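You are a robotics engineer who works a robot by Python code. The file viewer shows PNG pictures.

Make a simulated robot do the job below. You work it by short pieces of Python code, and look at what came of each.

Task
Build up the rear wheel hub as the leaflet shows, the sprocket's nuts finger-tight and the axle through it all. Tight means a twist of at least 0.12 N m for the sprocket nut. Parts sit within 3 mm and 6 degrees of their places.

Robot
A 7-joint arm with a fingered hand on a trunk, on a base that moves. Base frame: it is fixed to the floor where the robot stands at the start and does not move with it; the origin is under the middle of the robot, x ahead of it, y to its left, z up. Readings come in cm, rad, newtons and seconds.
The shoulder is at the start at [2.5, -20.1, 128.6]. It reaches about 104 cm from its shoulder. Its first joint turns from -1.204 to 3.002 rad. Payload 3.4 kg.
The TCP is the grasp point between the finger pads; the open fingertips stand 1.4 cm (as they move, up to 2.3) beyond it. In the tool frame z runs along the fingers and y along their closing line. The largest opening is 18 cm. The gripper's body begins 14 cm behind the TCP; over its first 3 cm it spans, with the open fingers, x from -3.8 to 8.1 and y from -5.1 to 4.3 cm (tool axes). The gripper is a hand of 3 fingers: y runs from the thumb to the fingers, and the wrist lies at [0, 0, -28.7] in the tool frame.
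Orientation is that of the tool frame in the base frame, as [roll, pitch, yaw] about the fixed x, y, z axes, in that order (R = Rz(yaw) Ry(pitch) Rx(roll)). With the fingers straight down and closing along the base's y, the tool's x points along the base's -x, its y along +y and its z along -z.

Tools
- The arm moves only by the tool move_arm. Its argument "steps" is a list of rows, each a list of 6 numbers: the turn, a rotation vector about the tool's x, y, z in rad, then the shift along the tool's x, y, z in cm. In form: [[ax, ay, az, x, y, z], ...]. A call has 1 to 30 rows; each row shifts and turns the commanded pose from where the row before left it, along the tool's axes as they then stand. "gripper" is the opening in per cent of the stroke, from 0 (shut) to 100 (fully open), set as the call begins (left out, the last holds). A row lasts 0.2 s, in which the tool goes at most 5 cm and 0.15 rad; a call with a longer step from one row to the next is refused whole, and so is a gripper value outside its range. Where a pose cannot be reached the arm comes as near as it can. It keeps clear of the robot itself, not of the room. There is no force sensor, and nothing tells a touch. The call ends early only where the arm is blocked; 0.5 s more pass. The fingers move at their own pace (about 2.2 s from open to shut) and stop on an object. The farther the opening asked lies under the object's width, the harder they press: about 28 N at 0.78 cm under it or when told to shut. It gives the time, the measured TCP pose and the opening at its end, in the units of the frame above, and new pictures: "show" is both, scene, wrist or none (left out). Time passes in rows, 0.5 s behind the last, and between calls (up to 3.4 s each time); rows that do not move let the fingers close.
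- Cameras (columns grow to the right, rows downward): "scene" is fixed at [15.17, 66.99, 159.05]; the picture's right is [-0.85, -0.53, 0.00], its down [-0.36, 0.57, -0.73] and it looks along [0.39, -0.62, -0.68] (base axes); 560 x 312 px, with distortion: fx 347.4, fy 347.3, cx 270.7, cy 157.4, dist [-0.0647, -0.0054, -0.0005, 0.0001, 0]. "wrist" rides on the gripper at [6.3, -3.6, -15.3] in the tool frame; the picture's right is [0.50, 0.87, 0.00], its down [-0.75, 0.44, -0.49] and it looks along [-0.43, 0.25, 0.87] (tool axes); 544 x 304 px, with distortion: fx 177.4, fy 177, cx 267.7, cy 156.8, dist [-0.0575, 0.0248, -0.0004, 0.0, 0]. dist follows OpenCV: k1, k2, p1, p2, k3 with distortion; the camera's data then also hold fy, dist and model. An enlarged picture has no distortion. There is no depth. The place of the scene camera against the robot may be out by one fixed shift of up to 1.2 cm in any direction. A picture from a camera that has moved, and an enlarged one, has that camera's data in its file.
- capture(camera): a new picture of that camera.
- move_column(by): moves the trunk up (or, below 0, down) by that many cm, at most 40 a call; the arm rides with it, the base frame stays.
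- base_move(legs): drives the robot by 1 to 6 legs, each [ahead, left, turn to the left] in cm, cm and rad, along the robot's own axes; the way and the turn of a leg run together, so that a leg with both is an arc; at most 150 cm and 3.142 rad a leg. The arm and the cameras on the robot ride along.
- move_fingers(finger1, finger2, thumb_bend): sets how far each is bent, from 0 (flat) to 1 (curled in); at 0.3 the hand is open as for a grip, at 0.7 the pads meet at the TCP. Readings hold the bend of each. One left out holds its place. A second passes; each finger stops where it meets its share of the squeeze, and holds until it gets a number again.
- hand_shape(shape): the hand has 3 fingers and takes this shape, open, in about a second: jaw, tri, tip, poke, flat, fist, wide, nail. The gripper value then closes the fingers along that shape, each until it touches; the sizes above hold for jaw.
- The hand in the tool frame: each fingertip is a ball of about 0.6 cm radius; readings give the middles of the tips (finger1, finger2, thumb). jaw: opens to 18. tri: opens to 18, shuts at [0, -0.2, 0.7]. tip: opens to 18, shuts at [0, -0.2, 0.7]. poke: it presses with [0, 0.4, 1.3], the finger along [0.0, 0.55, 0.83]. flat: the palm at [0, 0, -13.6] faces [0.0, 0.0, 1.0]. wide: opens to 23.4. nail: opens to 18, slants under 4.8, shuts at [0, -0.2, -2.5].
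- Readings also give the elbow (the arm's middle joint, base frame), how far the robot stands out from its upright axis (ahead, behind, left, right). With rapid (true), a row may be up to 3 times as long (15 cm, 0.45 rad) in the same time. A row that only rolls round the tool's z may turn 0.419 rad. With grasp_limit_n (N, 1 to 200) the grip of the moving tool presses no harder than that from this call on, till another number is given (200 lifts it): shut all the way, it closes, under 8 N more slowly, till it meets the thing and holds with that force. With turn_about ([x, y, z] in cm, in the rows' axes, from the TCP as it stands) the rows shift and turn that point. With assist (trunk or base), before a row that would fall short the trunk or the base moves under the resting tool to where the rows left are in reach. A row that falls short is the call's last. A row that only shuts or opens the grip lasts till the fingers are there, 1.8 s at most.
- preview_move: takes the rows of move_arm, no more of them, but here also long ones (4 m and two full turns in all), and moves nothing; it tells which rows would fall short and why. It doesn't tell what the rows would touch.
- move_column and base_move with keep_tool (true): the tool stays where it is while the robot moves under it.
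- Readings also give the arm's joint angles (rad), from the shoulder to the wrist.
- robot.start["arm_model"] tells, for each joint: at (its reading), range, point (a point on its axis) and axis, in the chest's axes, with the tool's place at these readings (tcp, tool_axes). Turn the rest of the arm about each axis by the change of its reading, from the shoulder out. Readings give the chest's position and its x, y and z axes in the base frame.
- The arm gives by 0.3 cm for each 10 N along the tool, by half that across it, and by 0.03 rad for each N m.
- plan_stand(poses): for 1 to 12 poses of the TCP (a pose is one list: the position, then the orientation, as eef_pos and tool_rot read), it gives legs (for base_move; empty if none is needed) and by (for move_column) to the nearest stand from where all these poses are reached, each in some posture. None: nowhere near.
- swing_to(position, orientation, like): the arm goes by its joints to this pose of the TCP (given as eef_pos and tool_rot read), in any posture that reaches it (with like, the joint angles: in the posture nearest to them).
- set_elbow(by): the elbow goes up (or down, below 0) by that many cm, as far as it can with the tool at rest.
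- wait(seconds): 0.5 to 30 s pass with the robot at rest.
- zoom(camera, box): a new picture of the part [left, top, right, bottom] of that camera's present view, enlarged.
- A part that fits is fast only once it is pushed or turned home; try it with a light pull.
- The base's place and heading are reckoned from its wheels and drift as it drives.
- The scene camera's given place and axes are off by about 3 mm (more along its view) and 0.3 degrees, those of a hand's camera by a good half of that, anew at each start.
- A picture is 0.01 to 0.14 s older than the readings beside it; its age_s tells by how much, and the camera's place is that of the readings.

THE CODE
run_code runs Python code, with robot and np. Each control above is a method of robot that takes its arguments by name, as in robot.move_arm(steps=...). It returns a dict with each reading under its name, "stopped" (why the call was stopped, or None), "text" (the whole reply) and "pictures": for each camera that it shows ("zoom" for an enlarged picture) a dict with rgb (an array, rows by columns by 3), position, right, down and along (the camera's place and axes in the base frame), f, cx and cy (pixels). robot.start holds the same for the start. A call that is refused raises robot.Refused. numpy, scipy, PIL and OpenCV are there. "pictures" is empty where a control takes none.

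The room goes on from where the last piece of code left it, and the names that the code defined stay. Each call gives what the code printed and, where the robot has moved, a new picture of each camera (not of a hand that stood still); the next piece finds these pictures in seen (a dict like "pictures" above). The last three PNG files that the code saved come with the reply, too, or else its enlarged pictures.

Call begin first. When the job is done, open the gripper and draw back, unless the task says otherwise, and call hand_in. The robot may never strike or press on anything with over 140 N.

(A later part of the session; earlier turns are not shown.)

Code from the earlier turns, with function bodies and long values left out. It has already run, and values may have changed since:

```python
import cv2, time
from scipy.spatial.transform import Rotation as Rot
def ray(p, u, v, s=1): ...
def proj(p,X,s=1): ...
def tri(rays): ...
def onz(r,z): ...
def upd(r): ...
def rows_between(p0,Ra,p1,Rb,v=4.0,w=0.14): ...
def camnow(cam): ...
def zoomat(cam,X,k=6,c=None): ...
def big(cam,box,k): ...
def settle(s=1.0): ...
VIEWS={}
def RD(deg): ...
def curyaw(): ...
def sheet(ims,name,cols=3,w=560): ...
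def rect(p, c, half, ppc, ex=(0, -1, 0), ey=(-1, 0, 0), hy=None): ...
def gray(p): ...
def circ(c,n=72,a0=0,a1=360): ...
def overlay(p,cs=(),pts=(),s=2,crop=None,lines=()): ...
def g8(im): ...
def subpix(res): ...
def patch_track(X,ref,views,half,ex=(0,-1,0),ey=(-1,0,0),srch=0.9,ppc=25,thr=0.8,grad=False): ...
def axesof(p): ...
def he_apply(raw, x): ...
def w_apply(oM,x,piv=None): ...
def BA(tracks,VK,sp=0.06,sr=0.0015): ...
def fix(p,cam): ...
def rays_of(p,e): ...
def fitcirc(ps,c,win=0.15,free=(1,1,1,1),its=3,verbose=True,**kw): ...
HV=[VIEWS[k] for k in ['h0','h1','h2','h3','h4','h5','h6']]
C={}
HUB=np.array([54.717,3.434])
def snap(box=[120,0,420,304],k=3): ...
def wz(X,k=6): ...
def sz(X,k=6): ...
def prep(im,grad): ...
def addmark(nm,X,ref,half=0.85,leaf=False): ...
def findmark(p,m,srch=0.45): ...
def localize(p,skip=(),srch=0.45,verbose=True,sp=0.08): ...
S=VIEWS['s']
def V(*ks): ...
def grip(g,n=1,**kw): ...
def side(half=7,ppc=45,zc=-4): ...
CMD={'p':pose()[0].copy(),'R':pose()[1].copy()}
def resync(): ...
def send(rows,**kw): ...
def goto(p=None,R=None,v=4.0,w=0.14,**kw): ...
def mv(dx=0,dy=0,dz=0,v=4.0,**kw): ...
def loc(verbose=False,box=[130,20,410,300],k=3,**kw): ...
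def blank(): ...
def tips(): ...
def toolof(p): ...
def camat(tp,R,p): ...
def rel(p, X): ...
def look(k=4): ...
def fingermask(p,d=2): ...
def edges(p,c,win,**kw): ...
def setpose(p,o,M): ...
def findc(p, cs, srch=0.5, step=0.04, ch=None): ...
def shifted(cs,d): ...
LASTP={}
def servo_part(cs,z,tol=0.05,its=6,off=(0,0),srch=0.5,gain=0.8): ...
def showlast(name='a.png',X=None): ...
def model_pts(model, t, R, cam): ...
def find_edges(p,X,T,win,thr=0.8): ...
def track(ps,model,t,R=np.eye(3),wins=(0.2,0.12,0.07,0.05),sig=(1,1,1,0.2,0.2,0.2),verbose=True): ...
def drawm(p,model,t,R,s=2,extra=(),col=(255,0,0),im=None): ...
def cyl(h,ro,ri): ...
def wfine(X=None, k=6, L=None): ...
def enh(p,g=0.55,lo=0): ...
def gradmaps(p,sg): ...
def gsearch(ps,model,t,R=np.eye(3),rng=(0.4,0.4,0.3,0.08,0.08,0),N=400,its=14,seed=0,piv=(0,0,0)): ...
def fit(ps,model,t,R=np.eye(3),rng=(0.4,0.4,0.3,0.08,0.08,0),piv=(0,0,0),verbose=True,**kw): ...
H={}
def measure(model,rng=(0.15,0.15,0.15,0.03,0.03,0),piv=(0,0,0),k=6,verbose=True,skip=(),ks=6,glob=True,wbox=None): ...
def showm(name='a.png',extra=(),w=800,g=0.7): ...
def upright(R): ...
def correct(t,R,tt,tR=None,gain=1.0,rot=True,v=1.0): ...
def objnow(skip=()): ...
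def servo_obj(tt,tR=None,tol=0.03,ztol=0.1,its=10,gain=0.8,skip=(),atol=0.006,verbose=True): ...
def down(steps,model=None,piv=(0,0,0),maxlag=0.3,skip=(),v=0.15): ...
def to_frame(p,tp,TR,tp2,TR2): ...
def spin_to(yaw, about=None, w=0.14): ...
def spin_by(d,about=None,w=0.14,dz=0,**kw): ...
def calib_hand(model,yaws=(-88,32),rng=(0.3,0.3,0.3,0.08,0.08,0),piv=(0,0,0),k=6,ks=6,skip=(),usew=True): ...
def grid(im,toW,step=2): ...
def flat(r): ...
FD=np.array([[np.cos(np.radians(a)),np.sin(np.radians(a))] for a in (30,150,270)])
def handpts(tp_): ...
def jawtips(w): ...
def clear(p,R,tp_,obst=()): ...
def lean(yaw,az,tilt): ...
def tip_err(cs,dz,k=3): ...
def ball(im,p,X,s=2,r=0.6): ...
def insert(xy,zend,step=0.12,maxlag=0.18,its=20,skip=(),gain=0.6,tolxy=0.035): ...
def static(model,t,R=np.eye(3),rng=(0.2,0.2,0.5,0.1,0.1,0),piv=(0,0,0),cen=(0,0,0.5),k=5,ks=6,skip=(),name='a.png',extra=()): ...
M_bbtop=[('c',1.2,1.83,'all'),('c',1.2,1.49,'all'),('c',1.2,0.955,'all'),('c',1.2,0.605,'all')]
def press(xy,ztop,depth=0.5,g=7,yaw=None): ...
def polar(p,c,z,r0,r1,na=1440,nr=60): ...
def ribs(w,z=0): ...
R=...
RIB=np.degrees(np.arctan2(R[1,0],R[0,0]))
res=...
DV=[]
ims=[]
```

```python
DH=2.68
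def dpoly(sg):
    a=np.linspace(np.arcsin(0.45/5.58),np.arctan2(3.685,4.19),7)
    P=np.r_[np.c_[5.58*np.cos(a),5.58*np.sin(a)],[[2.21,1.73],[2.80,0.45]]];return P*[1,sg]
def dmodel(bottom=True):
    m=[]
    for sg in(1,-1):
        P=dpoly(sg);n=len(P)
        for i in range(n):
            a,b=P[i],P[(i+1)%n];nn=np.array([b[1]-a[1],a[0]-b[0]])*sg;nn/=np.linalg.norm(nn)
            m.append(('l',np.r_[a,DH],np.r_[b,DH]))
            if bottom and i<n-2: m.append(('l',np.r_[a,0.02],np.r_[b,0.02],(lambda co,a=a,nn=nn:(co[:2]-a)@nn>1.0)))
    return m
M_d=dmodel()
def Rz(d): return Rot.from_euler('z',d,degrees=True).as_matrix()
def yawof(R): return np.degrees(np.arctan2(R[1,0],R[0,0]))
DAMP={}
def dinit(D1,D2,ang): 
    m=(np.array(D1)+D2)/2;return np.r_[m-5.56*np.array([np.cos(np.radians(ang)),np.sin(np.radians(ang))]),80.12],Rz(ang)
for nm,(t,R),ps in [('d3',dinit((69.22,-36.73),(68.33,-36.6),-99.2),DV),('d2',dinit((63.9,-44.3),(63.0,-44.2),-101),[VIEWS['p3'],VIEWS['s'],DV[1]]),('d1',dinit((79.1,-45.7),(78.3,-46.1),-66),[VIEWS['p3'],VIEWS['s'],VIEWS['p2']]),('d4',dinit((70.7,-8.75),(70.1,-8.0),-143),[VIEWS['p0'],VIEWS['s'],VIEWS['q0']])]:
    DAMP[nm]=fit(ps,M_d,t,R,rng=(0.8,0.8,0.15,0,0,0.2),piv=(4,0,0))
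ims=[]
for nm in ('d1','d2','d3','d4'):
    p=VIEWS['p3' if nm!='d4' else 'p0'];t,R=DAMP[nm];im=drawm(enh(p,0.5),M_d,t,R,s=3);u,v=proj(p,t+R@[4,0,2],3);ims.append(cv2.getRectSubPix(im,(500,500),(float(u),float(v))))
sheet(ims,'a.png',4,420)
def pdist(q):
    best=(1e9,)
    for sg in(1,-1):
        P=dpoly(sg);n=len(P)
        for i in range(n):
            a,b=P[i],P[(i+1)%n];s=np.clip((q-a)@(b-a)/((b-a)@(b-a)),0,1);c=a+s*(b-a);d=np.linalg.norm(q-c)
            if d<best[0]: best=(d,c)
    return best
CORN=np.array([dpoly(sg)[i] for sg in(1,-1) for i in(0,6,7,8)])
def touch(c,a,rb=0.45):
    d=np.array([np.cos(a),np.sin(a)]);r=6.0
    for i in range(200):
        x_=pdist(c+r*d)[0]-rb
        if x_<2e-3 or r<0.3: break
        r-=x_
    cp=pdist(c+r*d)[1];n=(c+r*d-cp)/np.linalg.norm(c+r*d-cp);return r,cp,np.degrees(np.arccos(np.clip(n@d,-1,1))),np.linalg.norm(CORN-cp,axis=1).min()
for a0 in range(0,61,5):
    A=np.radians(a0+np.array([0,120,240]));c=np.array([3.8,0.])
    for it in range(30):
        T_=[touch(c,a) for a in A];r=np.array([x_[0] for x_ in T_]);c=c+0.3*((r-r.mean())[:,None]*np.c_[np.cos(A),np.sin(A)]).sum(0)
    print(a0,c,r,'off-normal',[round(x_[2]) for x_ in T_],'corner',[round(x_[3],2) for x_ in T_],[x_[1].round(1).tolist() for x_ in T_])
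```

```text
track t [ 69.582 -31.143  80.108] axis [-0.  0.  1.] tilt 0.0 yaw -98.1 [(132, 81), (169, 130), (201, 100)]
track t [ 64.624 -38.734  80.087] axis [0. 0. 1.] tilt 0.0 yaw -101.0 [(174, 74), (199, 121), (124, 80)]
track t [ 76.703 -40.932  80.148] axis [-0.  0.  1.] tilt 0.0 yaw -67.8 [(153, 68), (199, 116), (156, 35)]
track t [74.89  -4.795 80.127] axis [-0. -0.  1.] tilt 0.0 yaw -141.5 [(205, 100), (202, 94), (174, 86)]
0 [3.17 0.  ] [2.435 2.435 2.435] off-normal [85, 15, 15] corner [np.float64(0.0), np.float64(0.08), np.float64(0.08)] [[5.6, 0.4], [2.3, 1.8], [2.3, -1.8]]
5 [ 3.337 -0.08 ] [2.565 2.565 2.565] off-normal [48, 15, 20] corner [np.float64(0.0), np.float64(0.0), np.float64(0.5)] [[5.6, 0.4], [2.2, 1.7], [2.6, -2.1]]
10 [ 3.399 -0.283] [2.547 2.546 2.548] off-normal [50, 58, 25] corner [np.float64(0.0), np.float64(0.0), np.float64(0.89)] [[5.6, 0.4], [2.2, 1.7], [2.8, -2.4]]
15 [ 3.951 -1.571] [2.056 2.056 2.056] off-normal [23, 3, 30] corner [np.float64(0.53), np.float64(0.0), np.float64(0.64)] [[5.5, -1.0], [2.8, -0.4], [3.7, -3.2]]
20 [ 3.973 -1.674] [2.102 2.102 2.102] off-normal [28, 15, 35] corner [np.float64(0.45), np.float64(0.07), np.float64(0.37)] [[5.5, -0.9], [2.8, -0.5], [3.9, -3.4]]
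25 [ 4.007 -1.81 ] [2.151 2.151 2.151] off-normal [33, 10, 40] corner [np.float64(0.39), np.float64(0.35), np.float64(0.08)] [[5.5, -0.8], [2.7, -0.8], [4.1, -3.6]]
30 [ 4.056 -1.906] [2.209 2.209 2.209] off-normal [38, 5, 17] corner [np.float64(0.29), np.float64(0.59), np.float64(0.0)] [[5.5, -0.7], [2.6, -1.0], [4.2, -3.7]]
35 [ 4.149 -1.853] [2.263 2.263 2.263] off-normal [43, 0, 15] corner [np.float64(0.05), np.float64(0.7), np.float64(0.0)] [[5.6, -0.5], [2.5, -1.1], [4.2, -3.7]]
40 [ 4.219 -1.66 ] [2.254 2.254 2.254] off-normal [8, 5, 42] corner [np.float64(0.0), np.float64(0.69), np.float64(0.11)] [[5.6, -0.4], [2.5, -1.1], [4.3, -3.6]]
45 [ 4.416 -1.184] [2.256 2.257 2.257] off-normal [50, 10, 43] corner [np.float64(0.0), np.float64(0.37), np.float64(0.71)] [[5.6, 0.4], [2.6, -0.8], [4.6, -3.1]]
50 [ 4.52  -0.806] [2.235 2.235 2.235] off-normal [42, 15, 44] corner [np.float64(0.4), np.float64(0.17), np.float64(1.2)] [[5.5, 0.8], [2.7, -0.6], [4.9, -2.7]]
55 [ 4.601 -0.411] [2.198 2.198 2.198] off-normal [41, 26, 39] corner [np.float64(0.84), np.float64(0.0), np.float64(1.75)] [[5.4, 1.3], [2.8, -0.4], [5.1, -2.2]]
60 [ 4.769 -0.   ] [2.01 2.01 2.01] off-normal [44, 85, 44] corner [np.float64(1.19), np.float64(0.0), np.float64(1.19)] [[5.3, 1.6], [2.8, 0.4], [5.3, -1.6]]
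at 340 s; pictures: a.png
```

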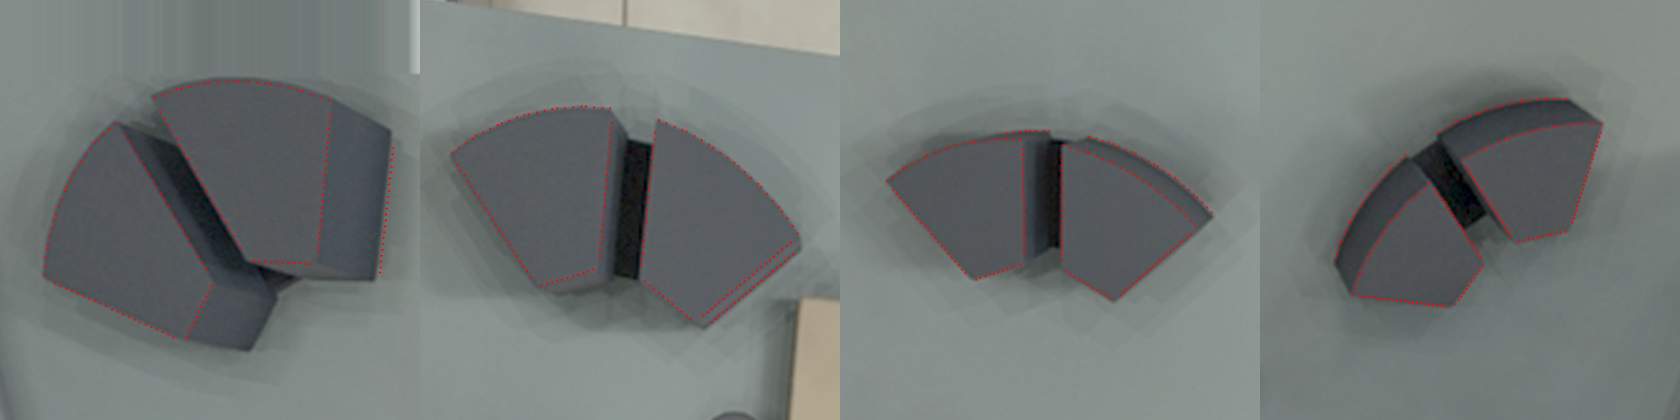

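```python
mv(dz=4)
def rad(): 
    t=tips();return np.round((t[:,:2]*FD).sum(1),2)
for b in [(0.6,0.52,0.6),(0.62,0.56,0.64),(0.5,0.6,0.55)]:
    r=upd(robot.move_fingers(finger1=b[0],finger2=b[1],thumb_bend=b[2]));print(b,r['bend'],rad(),tips()[:,2],r['width'],r['shape']);r=settle();print('   ',rad())
```

```text
(0.6, 0.52, 0.6) [0.6, 0.52, 0.6] [3.   4.73 2.82] [0.74 0.68 0.68] 3.59 fingers
    [2.91 4.73 2.82]
(0.62, 0.56, 0.64) [0.62, 0.56, 0.64] [2.37 3.8  2.03] [0.71 0.72 0.66] 2.33 fingers
    [2.37 3.8  2.03]
(0.5, 0.6, 0.55) [0.51, 0.6, 0.56] [4.83 2.82 3.89] [0.82 0.69 0.68] 6.03 fingers
    [5.03 2.82 3.98]
at 347 s; pictures: scene, wrist
```

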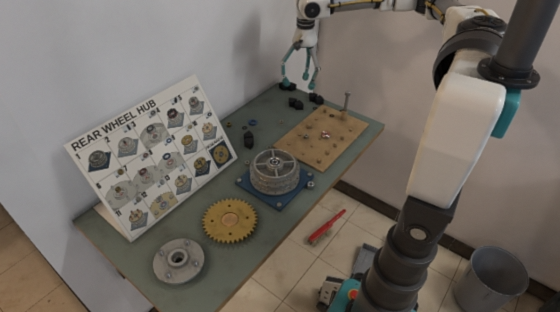

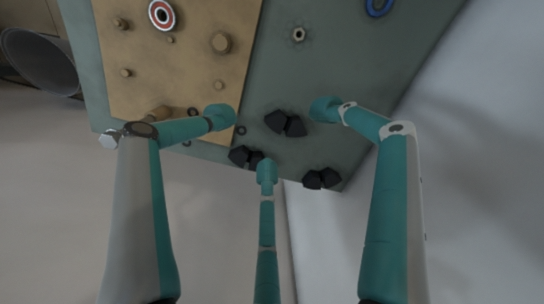

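```python
FW=np.array([150,30,270.])   # world directions of finger1, finger2, thumb at yaw 0
def bend(r): return 0.7-(np.array(r)-0.62)/22.5
def fingers(r,wait=0.0):
    b=bend(r);x_=upd(robot.move_fingers(finger1=float(b[0]),finger2=float(b[1]),thumb_bend=float(b[2])))
    if wait: x_=settle(wait)
    return x_
def wrap(a): return (a+180)%360-180
def dgrasp(t,R,s,iA,c=(3.9,1.0),a0=7):
    th=yawof(R);psi=wrap(th+s*a0-FW[iA]);cc=np.array([c[0],s*c[1]])
    T_=[touch(cc,np.radians(FW[i]+psi-th),0.6) for i in range(3)]
    return psi,t+R@np.r_[cc,DH-0.5+0.72],np.array([x_[0] for x_ in T_]),cc,T_
def see_damper(t,R,rng=(0.4,0.4,0.1,0,0,0.08),usescene=True):
    L=loc(True);c=t+R@[4,0,2];w=wfine(c,3.2,L=L);ps=[w]+([sz(c)] if usescene else [])
    t,R=fit(ps,M_d,t,R,rng,piv=(4,0,0));LASTP.update(ps=ps,L=L);return t,R
def dapproach(nm,s,iA):
    t,R=DAMP[nm];psi,P_,rr,cc,T_=dgrasp(t,R,s,iA);print('psi',psi,P_,rr,[(round(x_[2]),round(float(x_[3]),2)) for x_ in T_])
    print(clear(P_,RD(psi),np.c_[FD*(rr+0.6)[:,None],[0.72]*3]))
    goto(np.r_[P_[:2],max(CMD['p'][2],91)]);spin_to(psi);fingers(rr+0.6);goto(P_+[0,0,2.5],RD(psi),v=2);settle()
    t,R=see_damper(t,R);DAMP[nm]=(t,R);psi,P_,rr,cc,T_=dgrasp(t,R,s,iA)
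    e=P_+[0,0,2.5]-toolof(LASTP['L'])[0];print('e',e);goto(CMD['p']+e,RD(psi));mv(dz=-2.5,v=0.7)
    for i in range(4):
        settle(0.6);L=loc();tp,TR=toolof(L);e=P_-tp;print(' err',e,wrap(psi-np.degrees(np.arctan2(-TR[1,0],-TR[0,0]))))
        if np.hypot(*e[:2])<0.07 and abs(e[2])<0.08: break
        mv(*(0.8*e))
    w=wfine(t+R@[4,0,2],3.2,L=L);s_=sz(t+R@[4,0,2]);ims=[]
    for p in (w,s_):
        im=drawm(enh(p,0.6),M_d,t,R)
        for tt in tips(): ball(im,p,tp+TR@tt)
        ims.append(im)
    sheet(ims,'a.png',2,800);H.update(t=TR.T@(t-tp),R=TR.T@R,cen=(4,0,1.8),rr=rr);return rr
rr=dapproach('d3',1,1)
```

```text
psi -121.10342447149843 [ 70.022 -35.145  83.008] [2.328 2.161 4.013] [(8, 1.0), (7, 0.68), (22, 0.76)]
{'wall': 8.73, 'leaf': 27.5, 'table': 1.55}
loc n=1 (wB) med 5.11 px d [-0.027  0.08  -0.026] [ 0.076 -0.011 -0.113]
track t [ 69.748 -31.209  80.003] axis [-0.  0.  1.] tilt 0.0 yaw -98.8 [(160, 102), (152, 43)]
e [ 0.209  0.277 -0.088]
 err [ 0.025 -0.14  -0.055] -0.4037156644540403
 err [-0.019  0.064  0.121] -0.4407708678143649
 err [-0.116 -0.007  0.033] -0.35731909510673177
 err [ 0.041 -0.073 -0.065] -0.4499831622709678
at 358 s; pictures: scene, wrist, a.png
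```

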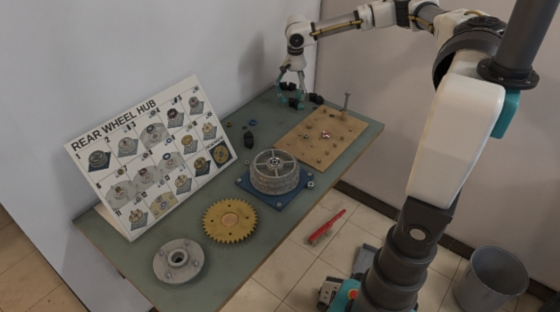

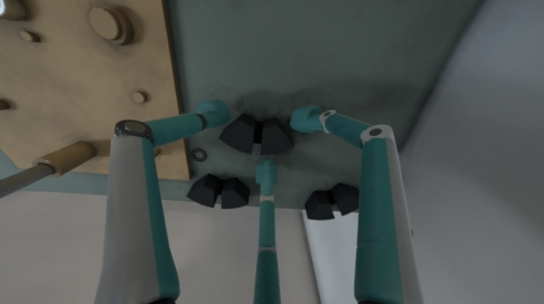

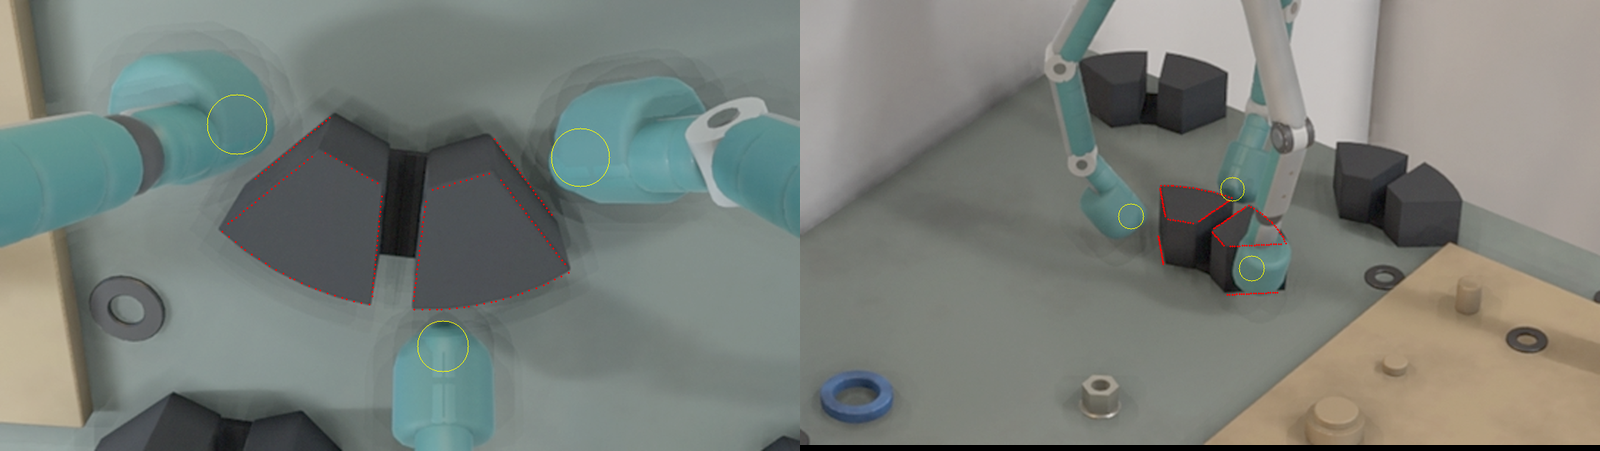

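```python
fingers(rr+0.1);print(rad()-rr);r=fingers(rr-0.45,0.5);print(rad()-rr,tips()[:,2]);i1=look(3.2)
mv(dz=1.6,v=0.6);settle();print(rad()-rr,tips()[:,2]);i2=look(3.2)
ims=[]
for p in (i1,i2):
    tp,TR=toolof(p);ims.append(drawm(enh(p,0.6),M_d,tp+TR@H['t'],TR@H['R']))
sheet(ims,'a.png',2,800)
```

```text
[0.052 0.279 0.307]
[-0.188  0.009 -0.093] [0.77 0.79 0.72]
[-0.188  0.009 -0.253] [0.77 0.79 0.75]
at 363 s; pictures: scene, wrist, a.png
```

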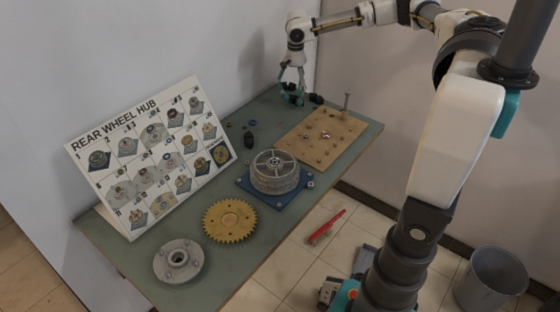

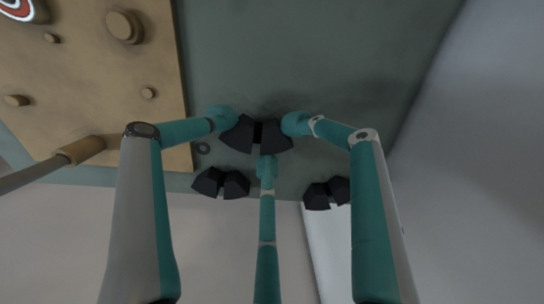

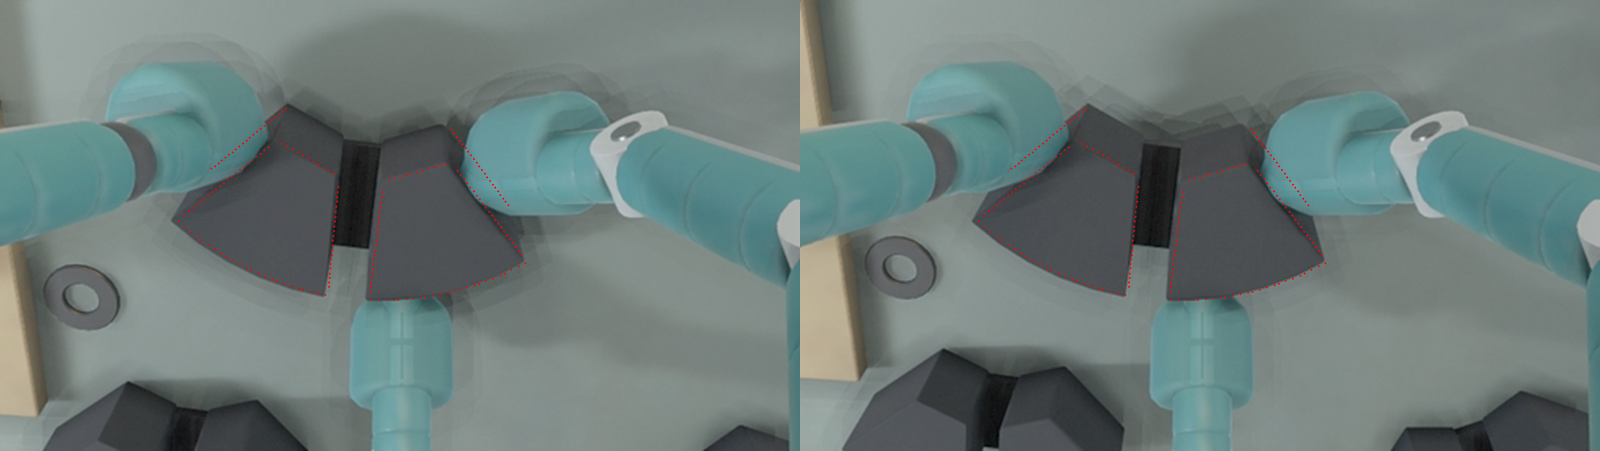

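```python
POCK=[RIB+45+90*k for k in range(4)];print(POCK)
def dcarry(ang,spin,yaws=(None,)):
    goto(np.r_[CMD['p'][:2],94.5],v=2.5)
    Rt=Rz(ang);TRt=Rt@H['R'].T;Pt=np.r_[HUB,90.0]-TRt@H['t']
    goto([62,-10,95.5],v=3.5);spin_by(spin,w=0.2);goto(np.r_[Pt[:2],95.5],TRt,v=3);goto(Pt,TRt,v=1.5)
    return calib_hand(M_d,yaws=yaws,rng=(0.25,0.25,0.2,0.05,0.05,0.05),piv=(4,0,2),k=3.2,ks=6)
t,R=dcarry(POCK[0],181)
```

```text
[np.float64(83.62491363112292), np.float64(173.62491363112292), np.float64(263.6249136311229), np.float64(353.6249136311229)]
loc n=9 (b3,collar,nut4,sh1,sh4) med 0.11 px d [ 0.133 -0.129 -0.004] [-0.261 -0.222  0.317]
track t [54.744  3.238 90.05 ] axis [-0.026  0.013  1.   ] tilt 1.7 yaw 83.6 [(125, 100), (131, 74)]
in tool [ 3.08  -2.45   2.961] [-0.     0.029 -1.   ]
at 374 s; pictures: scene, wrist, a.png
```

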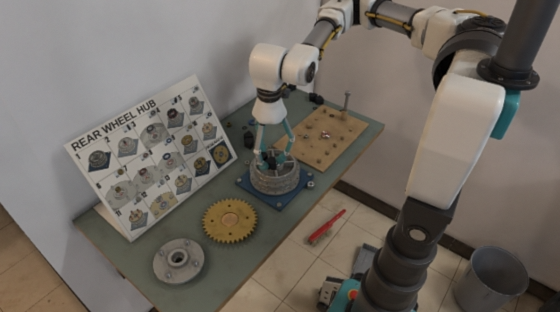

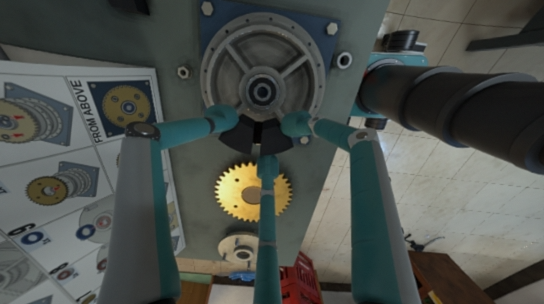

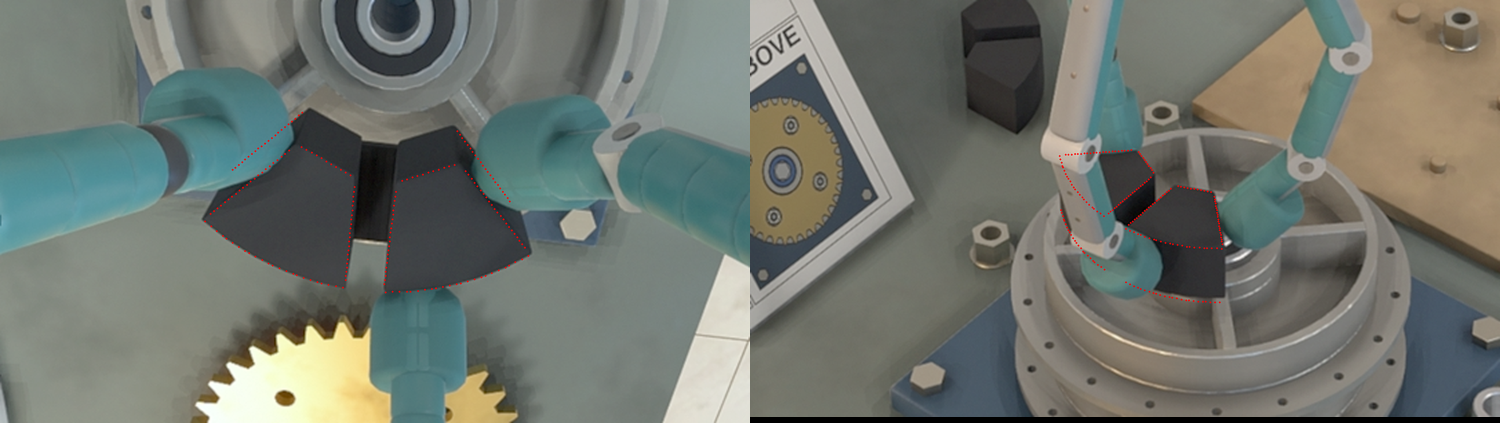

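```python
ps_keep=H['ps'];t3=np.array([69.582,-31.143,80.108]);R3=Rz(-98.1)
for dh in (2.5,2.55,2.6,2.65,2.7):
    DH=dh;M=dmodel();print(dh,end=' ');track([DV[2],VIEWS['p2'],DV[1],DV[0]],M,t3+[0,0,2.68-dh],R3,wins=(0.1,0.06,0.04),sig=(0.1,0.1,0.1,1e-5,1e-5,0.02))
    print('     held',end=' ');track(ps_keep,M,H['wt']+[0,0,2.68-dh],H['wR'],wins=(0.15,0.1,0.06,0.04),sig=(0.2,0.2,0.2,0.05,0.05,0.05))
DH=2.68
```

```text
2.5 track t [ 69.587 -31.162  80.267] axis [-0.  0.  1.] tilt 0.0 yaw -98.1 [(201, 80), (158, 33), (160, 89), (130, 91)]
     held track t [54.745  3.242 90.225] axis [-0.028  0.011  1.   ] tilt 1.7 yaw 83.6 [(119, 96), (133, 75)]
2.55 track t [ 69.592 -31.161  80.218] axis [-0.  0.  1.] tilt 0.0 yaw -98.3 [(201, 83), (159, 36), (169, 91), (129, 88)]
     held track t [54.741  3.214 90.228] axis [-0.023  0.021  1.   ] tilt 1.8 yaw 83.8 [(119, 94), (134, 76)]
2.6 track t [ 69.587 -31.152  80.181] axis [-0. -0.  1.] tilt 0.0 yaw -98.2 [(201, 109), (159, 33), (169, 94), (131, 85)]
     held track t [54.749  3.24  90.128] axis [-0.027  0.012  1.   ] tilt 1.7 yaw 83.7 [(119, 98), (133, 66)]
2.65 track t [ 69.584 -31.146  80.137] axis [-0. -0.  1.] tilt 0.0 yaw -98.2 [(201, 96), (160, 30), (170, 107), (131, 80)]
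     held track t [54.747  3.25  90.06 ] axis [-0.028  0.009  1.   ] tilt 1.7 yaw 83.6 [(118, 100), (131, 70)]
2.7 track t [ 69.589 -31.153  80.081] axis [-0. -0.  1.] tilt 0.0 yaw -98.3 [(196, 99), (159, 33), (169, 109), (131, 84)]
     held track t [54.743  3.24  90.027] axis [-0.027  0.012  1.   ] tilt 1.7 yaw 83.6 [(118, 101), (134, 73)]
at 374 s; pictures: none, as the robot has not moved
```

```python
DH=2.66;M_d=dmodel()
def dplace(ang,zend=86.55):
    Rt=Rz(ang);off=np.array([4.0,0,0]);keep=H['t'].copy();H['t']=keep+H['R']@off
    xy=(np.r_[HUB,0]+Rt@off)[:2]
    t,R=objnow();correct(t,R,[*xy,88.5],Rt)
    t,R=servo_obj([*xy,88.3],Rt,tol=0.04,its=7,atol=0.005)
    ok=insert(xy,87.6,step=0.25,its=8,tolxy=0.04,maxlag=0.15)
    if ok: ok=insert(xy,zend,step=0.4,its=6,tolxy=0.06,maxlag=0.15)
    H['t']=keep;print('ok',ok)
    t,R=measure(M_d,rng=(0.2,0.2,0.3,0.05,0.05,0.05),piv=(4,0,2),k=3.2);showm()
    return ok
ok=dplace(POCK[0])
```

```text
so 0 err [-0.118  0.101 -0.29 ] ang 0.005
  so 1 err [-0.045 -0.056  0.034] ang 0.006
  so 2 err [ 0.073 -0.005  0.049] ang 0.007
  so 3 err [-0.038  0.017 -0.053] ang 0.004
  so 4 err [0.046 0.011 0.076] ang 0.003
  so 5 err [ 0.011 -0.039 -0.005] ang 0.004
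  so 6 err [-0.032 -0.037  0.028] ang 0.004
  ins 0 obj [55.194  7.446 88.272] exy [-0.032 -0.037] lag 0.00
  ins 1 obj [55.161  7.375 88.061] exy [-0.     0.035] lag 0.04
  ins 2 obj [55.118  7.393 87.833] exy [0.044 0.017] lag 0.06
  ins 3 obj [55.172  7.384 87.517] exy [-0.01   0.025] lag -0.01
  ins 0 obj [55.172  7.384 87.517] exy [-0.01   0.025] lag 0.00
  ins 1 obj [55.173  7.477 87.176] exy [-0.011 -0.067] lag 0.06
  ins 2 obj [55.169  7.395 86.757] exy [-0.007  0.014] lag 0.04
  ins 3 obj [55.135  7.417 86.534] exy [ 0.026 -0.008] lag 0.06
ok True
track t [54.692  3.496 86.483] axis [-0.001 -0.02   1.   ] tilt 1.1 yaw 83.5 [(109, 89), (123, 67)]
at 388 s; pictures: scene, wrist, a.png
```

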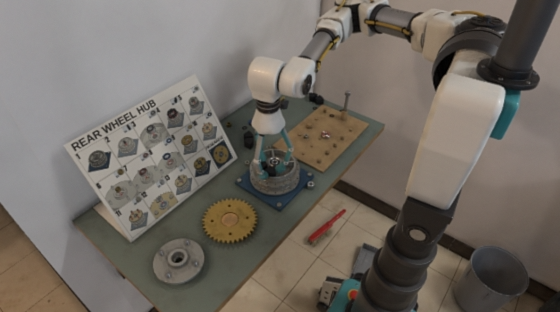

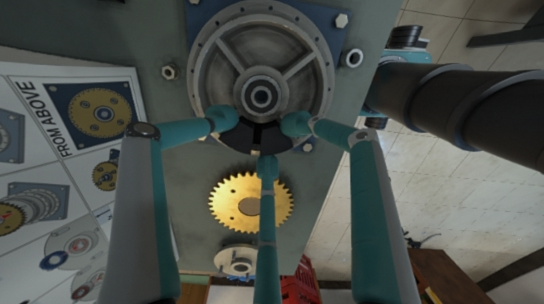

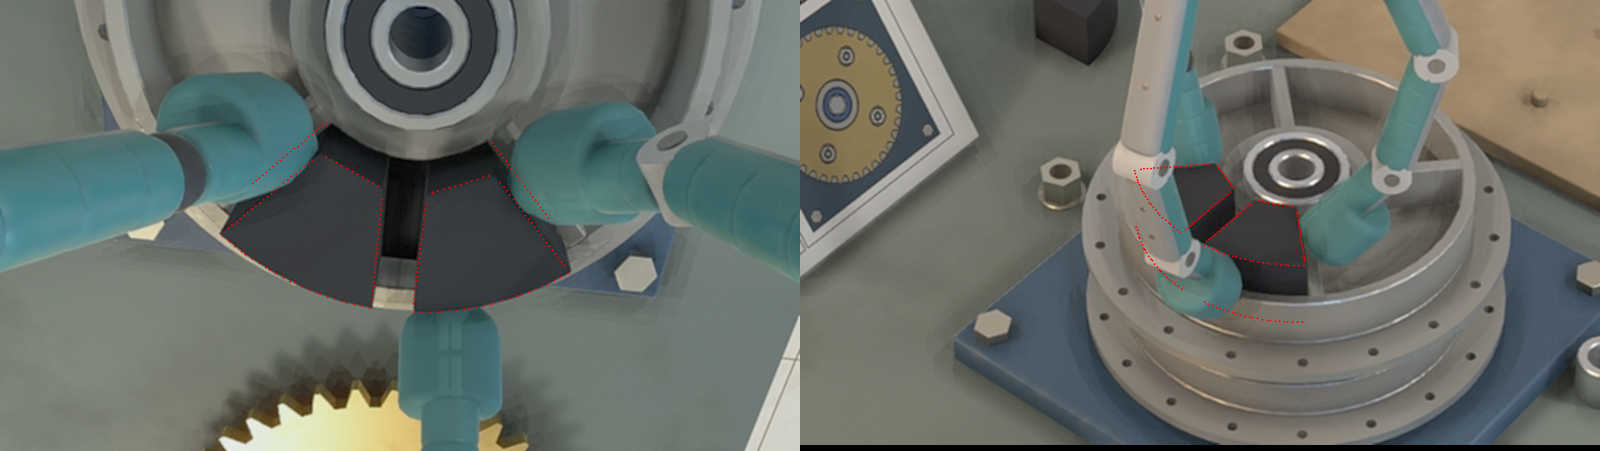

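```python
M_dt=dmodel(False)
def drelease(ang):
    fingers(H['rr']+0.6,0.6);print(rad()-H['rr']);mv(dz=2.5,v=1.0);settle()
    return static(M_dt,[*HUB,85.95],Rz(ang),rng=(0.2,0.2,0.6,0.08,0.08,0.05),piv=(4,0,2.6),cen=Rz(ang)@[3,0,2],k=3.2,name='b.png')
t,R=drelease(POCK[0])
goto(np.r_[CMD['p'][:2],96]);goto([64,-12,96])
for nm,pk in (('d2',2),('d1',3),('d4',1)):
  for s in (1,-1):
    for iA in range(3):
        psi,P_,rr,cc,T_=dgrasp(*DAMP[nm],s,iA);print(nm,s,iA,'psi %.0f -> %.0f'%(psi,psi+wrap(POCK[pk]-yawof(DAMP[nm][1]))),clear(P_,RD(psi),np.c_[FD*(rr+0.6)[:,None],[0.72]*3],{'axle':(49.3,-36.7,93,1.2),'d1':(78.3,-44.7,82.8,3.0)} if nm=='d2' else {}))
```

```text
[0.792 0.609 0.697]
track t [54.734  3.541 85.962] axis [-0.014 -0.04   0.999] tilt 2.4 yaw 84.1 [(146, 115), (86, 82)]
d2 1 0 psi 116 -> 121 {'wall': 11.22, 'leaf': 40.08, 'table': 1.51, 'axle': 7.52, 'd1': 7.07}
d2 1 1 psi -124 -> -119 {'wall': 13.02, 'leaf': 36.18, 'table': 1.51, 'axle': 7.52, 'd1': 7.07}
d2 1 2 psi -4 -> 1 {'wall': 13.02, 'leaf': 40.08, 'table': 1.51, 'axle': 7.52, 'd1': 7.07}
d2 -1 0 psi 102 -> 107 {'wall': 14.09, 'leaf': 40.64, 'table': 1.51, 'axle': 7.02, 'd1': 7.29}
d2 -1 1 psi -138 -> -133 {'wall': 14.09, 'leaf': 36.22, 'table': 1.51, 'axle': 7.02, 'd1': 7.29}
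d2 -1 2 psi -18 -> -13 {'wall': 14.09, 'leaf': 40.64, 'table': 1.51, 'axle': 7.02, 'd1': 7.29}
d1 1 0 psi 149 -> 211 {'wall': -3.94, 'leaf': 37.39, 'table': 1.57}
d1 1 1 psi -91 -> -29 {'wall': -1.29, 'leaf': 36.11, 'table': 1.57}
d1 1 2 psi 29 -> 91 {'wall': -1.29, 'leaf': 37.39, 'table': 1.57}
d1 -1 0 psi 135 -> 197 {'wall': -2.13, 'leaf': 38.66, 'table': 1.57}
d1 -1 1 psi -105 -> -43 {'wall': 0.46, 'leaf': 36.21, 'table': 1.57}
d1 -1 2 psi 15 -> 77 {'wall': 0.46, 'leaf': 38.66, 'table': 1.57}
d4 1 0 psi 75 -> 31 {'wall': 8.73, 'leaf': 3.53, 'table': 1.55}
d4 1 1 psi -165 -> -209 {'wall': 8.73, 'leaf': 1.84, 'table': 1.55}
d4 1 2 psi -45 -> -89 {'wall': 8.73, 'leaf': 3.53, 'table': 1.55}
d4 -1 0 psi 61 -> 17 {'wall': 9.95, 'leaf': 2.81, 'table': 1.55}
d4 -1 1 psi -179 -> -223 {'wall': 9.57, 'leaf': 1.81, 'table': 1.55}
d4 -1 2 psi -59 -> -103 {'wall': 9.95, 'leaf': 2.81, 'table': 1.55}
at 395 s; pictures: scene, wrist, b.png
```

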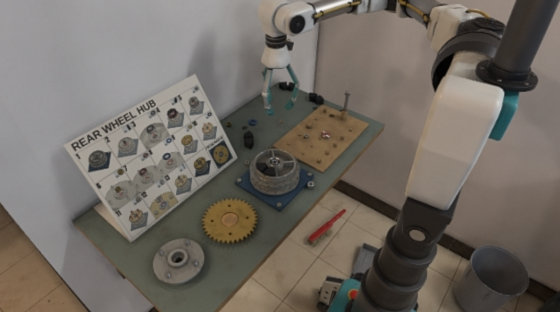

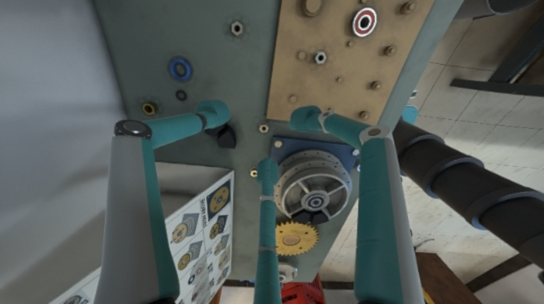

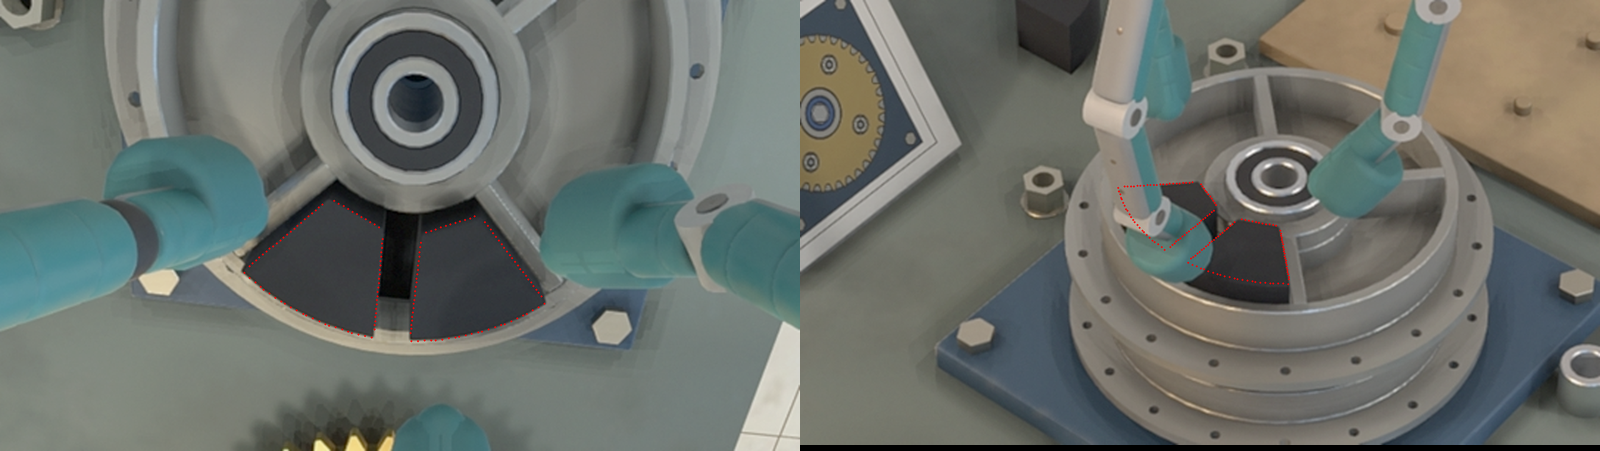

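```python
for nm in ('d1','d2'): pass
spin_to(0);rr=dapproach('d2',1,2)
```

```text
psi -4.003436377556568 [ 64.861 -42.753  82.967] [4.013 2.328 2.161] [(22, 0.76), (8, 1.0), (7, 0.68)]
{'wall': 13.02, 'leaf': 40.08, 'table': 1.51}
loc n=1 (wC) med 12.15 px d [-0.086 -0.025  0.009] [-0.008  0.076  0.139]
track t [ 64.762 -38.991  79.948] axis [0. 0. 1.] tilt 0.0 yaw -100.2 [(161, 131), (149, 49)]
e [ 0.059  0.047 -0.307]
localize: no marks
 err [ 0.082 -0.076  0.033] -0.19412290383854724
localize: no marks
 err [ 0.029 -0.045 -0.008] -0.18423971935166605
at 407 s; pictures: scene, wrist, a.png
```

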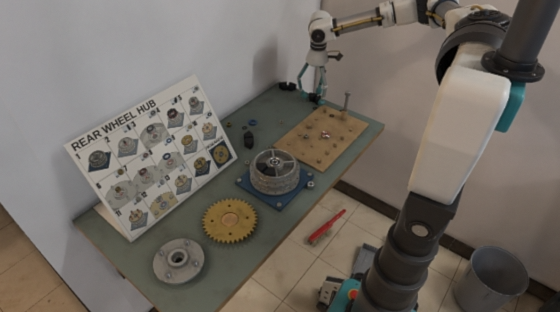

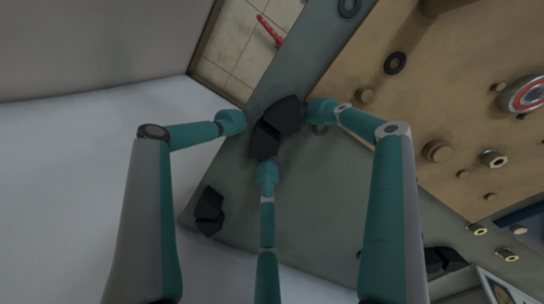

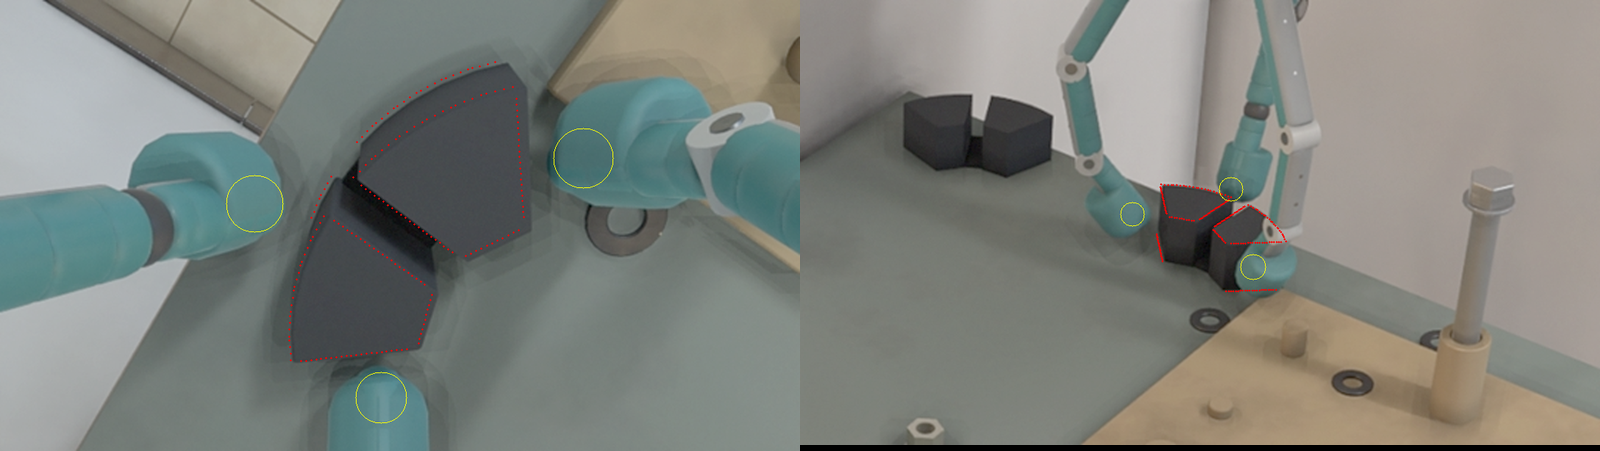

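```python
def dgrip():
    rr=H['rr'];fingers(rr+0.1);r=fingers(rr-0.45,0.5);print(rad()-rr,tips()[:,2]);i1=look(3.2)
    mv(dz=1.6,v=0.6);settle();print(rad()-rr,tips()[:,2]);i2=look(3.2)
    tp,TR=toolof(i2);t,R=fit([i2],M_d,tp+TR@H['t'],TR@H['R'],rng=(0.4,0.4,0.2,0.03,0.03,0.1),piv=(4,0,2))
    print('moved in hand',TR.T@(t-tp)-H['t']);H.update(t=TR.T@(t-tp),R=TR.T@R)
    sheet([i1,drawm(enh(i2,0.6),M_d,t,R)],'b.png',2,600)
dgrip()
t,R=dcarry(POCK[2],5)
```

```text
[-0.043 -0.128 -0.151] [0.73 0.84 0.85]
[-0.043 -0.128 -0.151] [0.73 0.84 0.85]
track t [ 64.839 -39.008  81.884] axis [ 0.009 -0.001  1.   ] tilt 0.5 yaw -101.9 [(137, 123)]
moved in hand [ 0.04   0.082 -0.223]
loc n=34 (b1,b2,collar,nut4,sh1,peg3) med 0.10 px d [ 0.004 -0.045  0.014] [0.293 0.204 0.181]
track t [54.726  3.229 89.793] axis [0.002 0.004 1.   ] tilt 0.2 yaw -95.4 [(140, 108), (132, 78)]
in tool [0.502 4.089 2.843] [-0.007 -0.005 -1.   ]
at 419 s; pictures: scene, wrist, b.png, a.png
```

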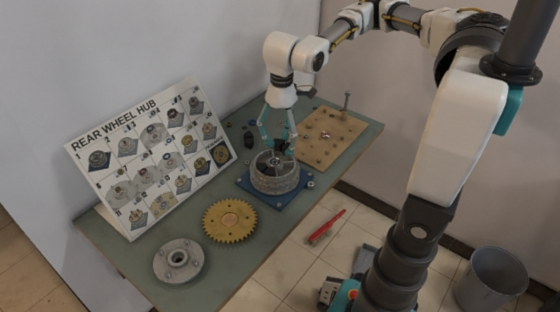

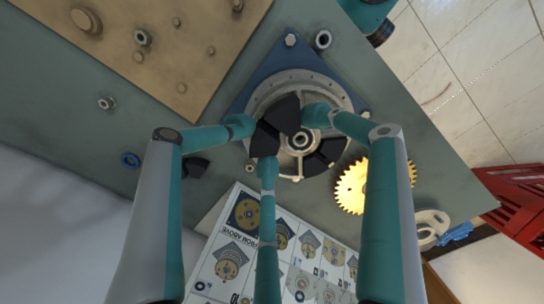

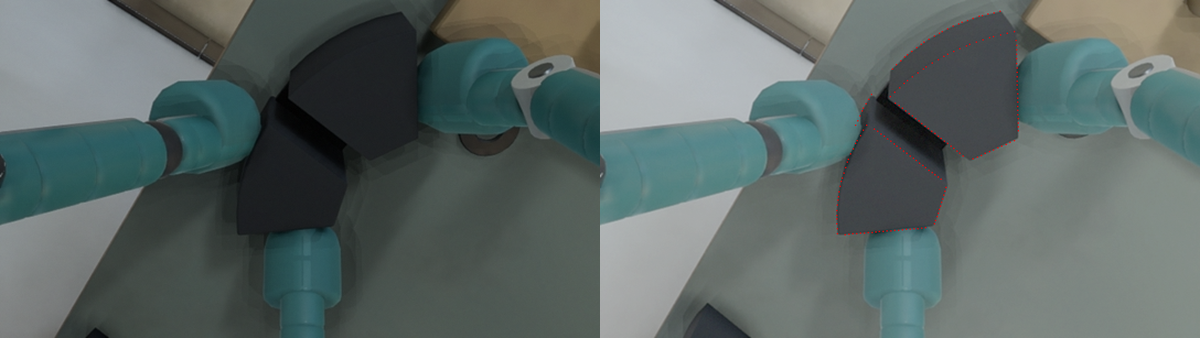

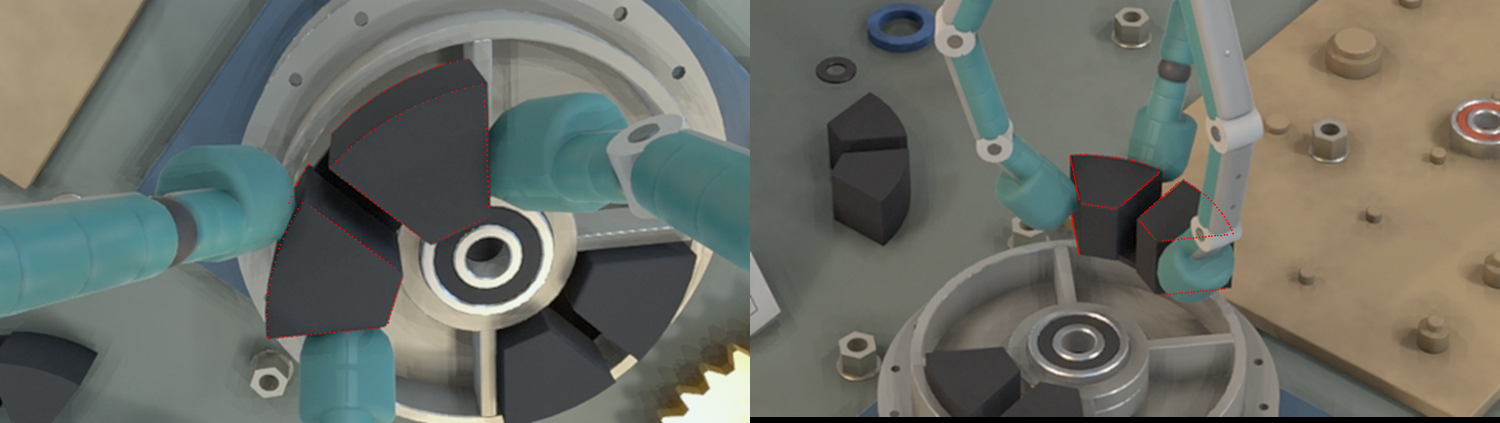

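```python
def servo_obj(tt,tR=None,tol=0.03,ztol=0.1,its=10,gain=0.8,skip=(),atol=0.006,verbose=False):
    tt=np.array(tt,float)
    for i in range(its):
        settle(0.6);t,R=objnow(skip);e=tt-t
        D=upright(R) if tR is None else tR@R.T;ang=np.linalg.norm(Rot.from_matrix(D).as_rotvec())
        if verbose: print('  so',i,'err',e,'ang %.3f'%ang)
        if (np.hypot(e[0],e[1])<tol and abs(e[2])<ztol and ang<2*atol) or i==its-1: break
        correct(t,R,tt,tR,gain if np.linalg.norm(e)<0.4 else 1.0,rot=ang>atol)
    print('  servo_obj',i,'err',e,'ang %.3f'%ang)
    return t,R
ok=dplace(POCK[2])
if ok:
    t,R=drelease(POCK[2])
    goto(np.r_[CMD['p'][:2],94]);rr=dapproach('d4',-1,0)
```

```text
servo_obj 3 err [0.031 0.025 0.011] ang 0.006
  ins 0 obj [54.242 -0.566 88.29 ] exy [0.031 0.025] lag 0.00
  ins 1 obj [54.252 -0.498 88.055] exy [ 0.021 -0.044] lag 0.02
  ins 2 obj [54.275 -0.575 87.888] exy [-0.002  0.033] lag 0.10
  ins 3 obj [54.235 -0.581 87.636] exy [0.038 0.04 ] lag 0.10
  ins 4 obj [54.289 -0.601 87.618] exy [-0.016  0.059] lag 0.15
  ins 0 obj [54.289 -0.601 87.618] exy [-0.016  0.059] lag 0.00
  ins 1 obj [54.208 -0.535 87.092] exy [ 0.065 -0.006] lag -0.13
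  ins 2 obj [54.287 -0.514 86.715] exy [-0.014 -0.027] lag -0.10
  ins 3 obj [54.276 -0.554 86.568] exy [-0.003  0.013] lag -0.04
ok True
track t [54.813  3.507 86.645] axis [-0.015 -0.024  1.   ] tilt 1.6 yaw -96.6 [(140, 114), (127, 61)]
[0.787 0.842 0.719]
track t [54.641  3.307 85.963] axis [-0.006  0.019  1.   ] tilt 1.1 yaw -94.9 [(124, 94), (120, 72)]
psi 61.493802474356926 [71.215 -6.44  83.007] [2.161 2.328 4.013] [(7, 0.68), (8, 1.0), (22, 0.76)]
{'wall': 9.95, 'leaf': 2.81, 'table': 1.55}
loc n=22 (b1,nut4,sh1,sh3,sh4,wA,brass) med 0.10 px d [-0.103  0.063  0.054] [-0.38  -0.171  0.058]
track t [74.882 -4.802 80.134] axis [ 0. -0.  1.] tilt 0.0 yaw -141.3 [(185, 111), (171, 121)]
e [ 0.13   0.175 -0.033]
 err [0.003 0.029 0.069] -0.3156299561984781
at 446 s; pictures: scene, wrist, b.png, a.png
```

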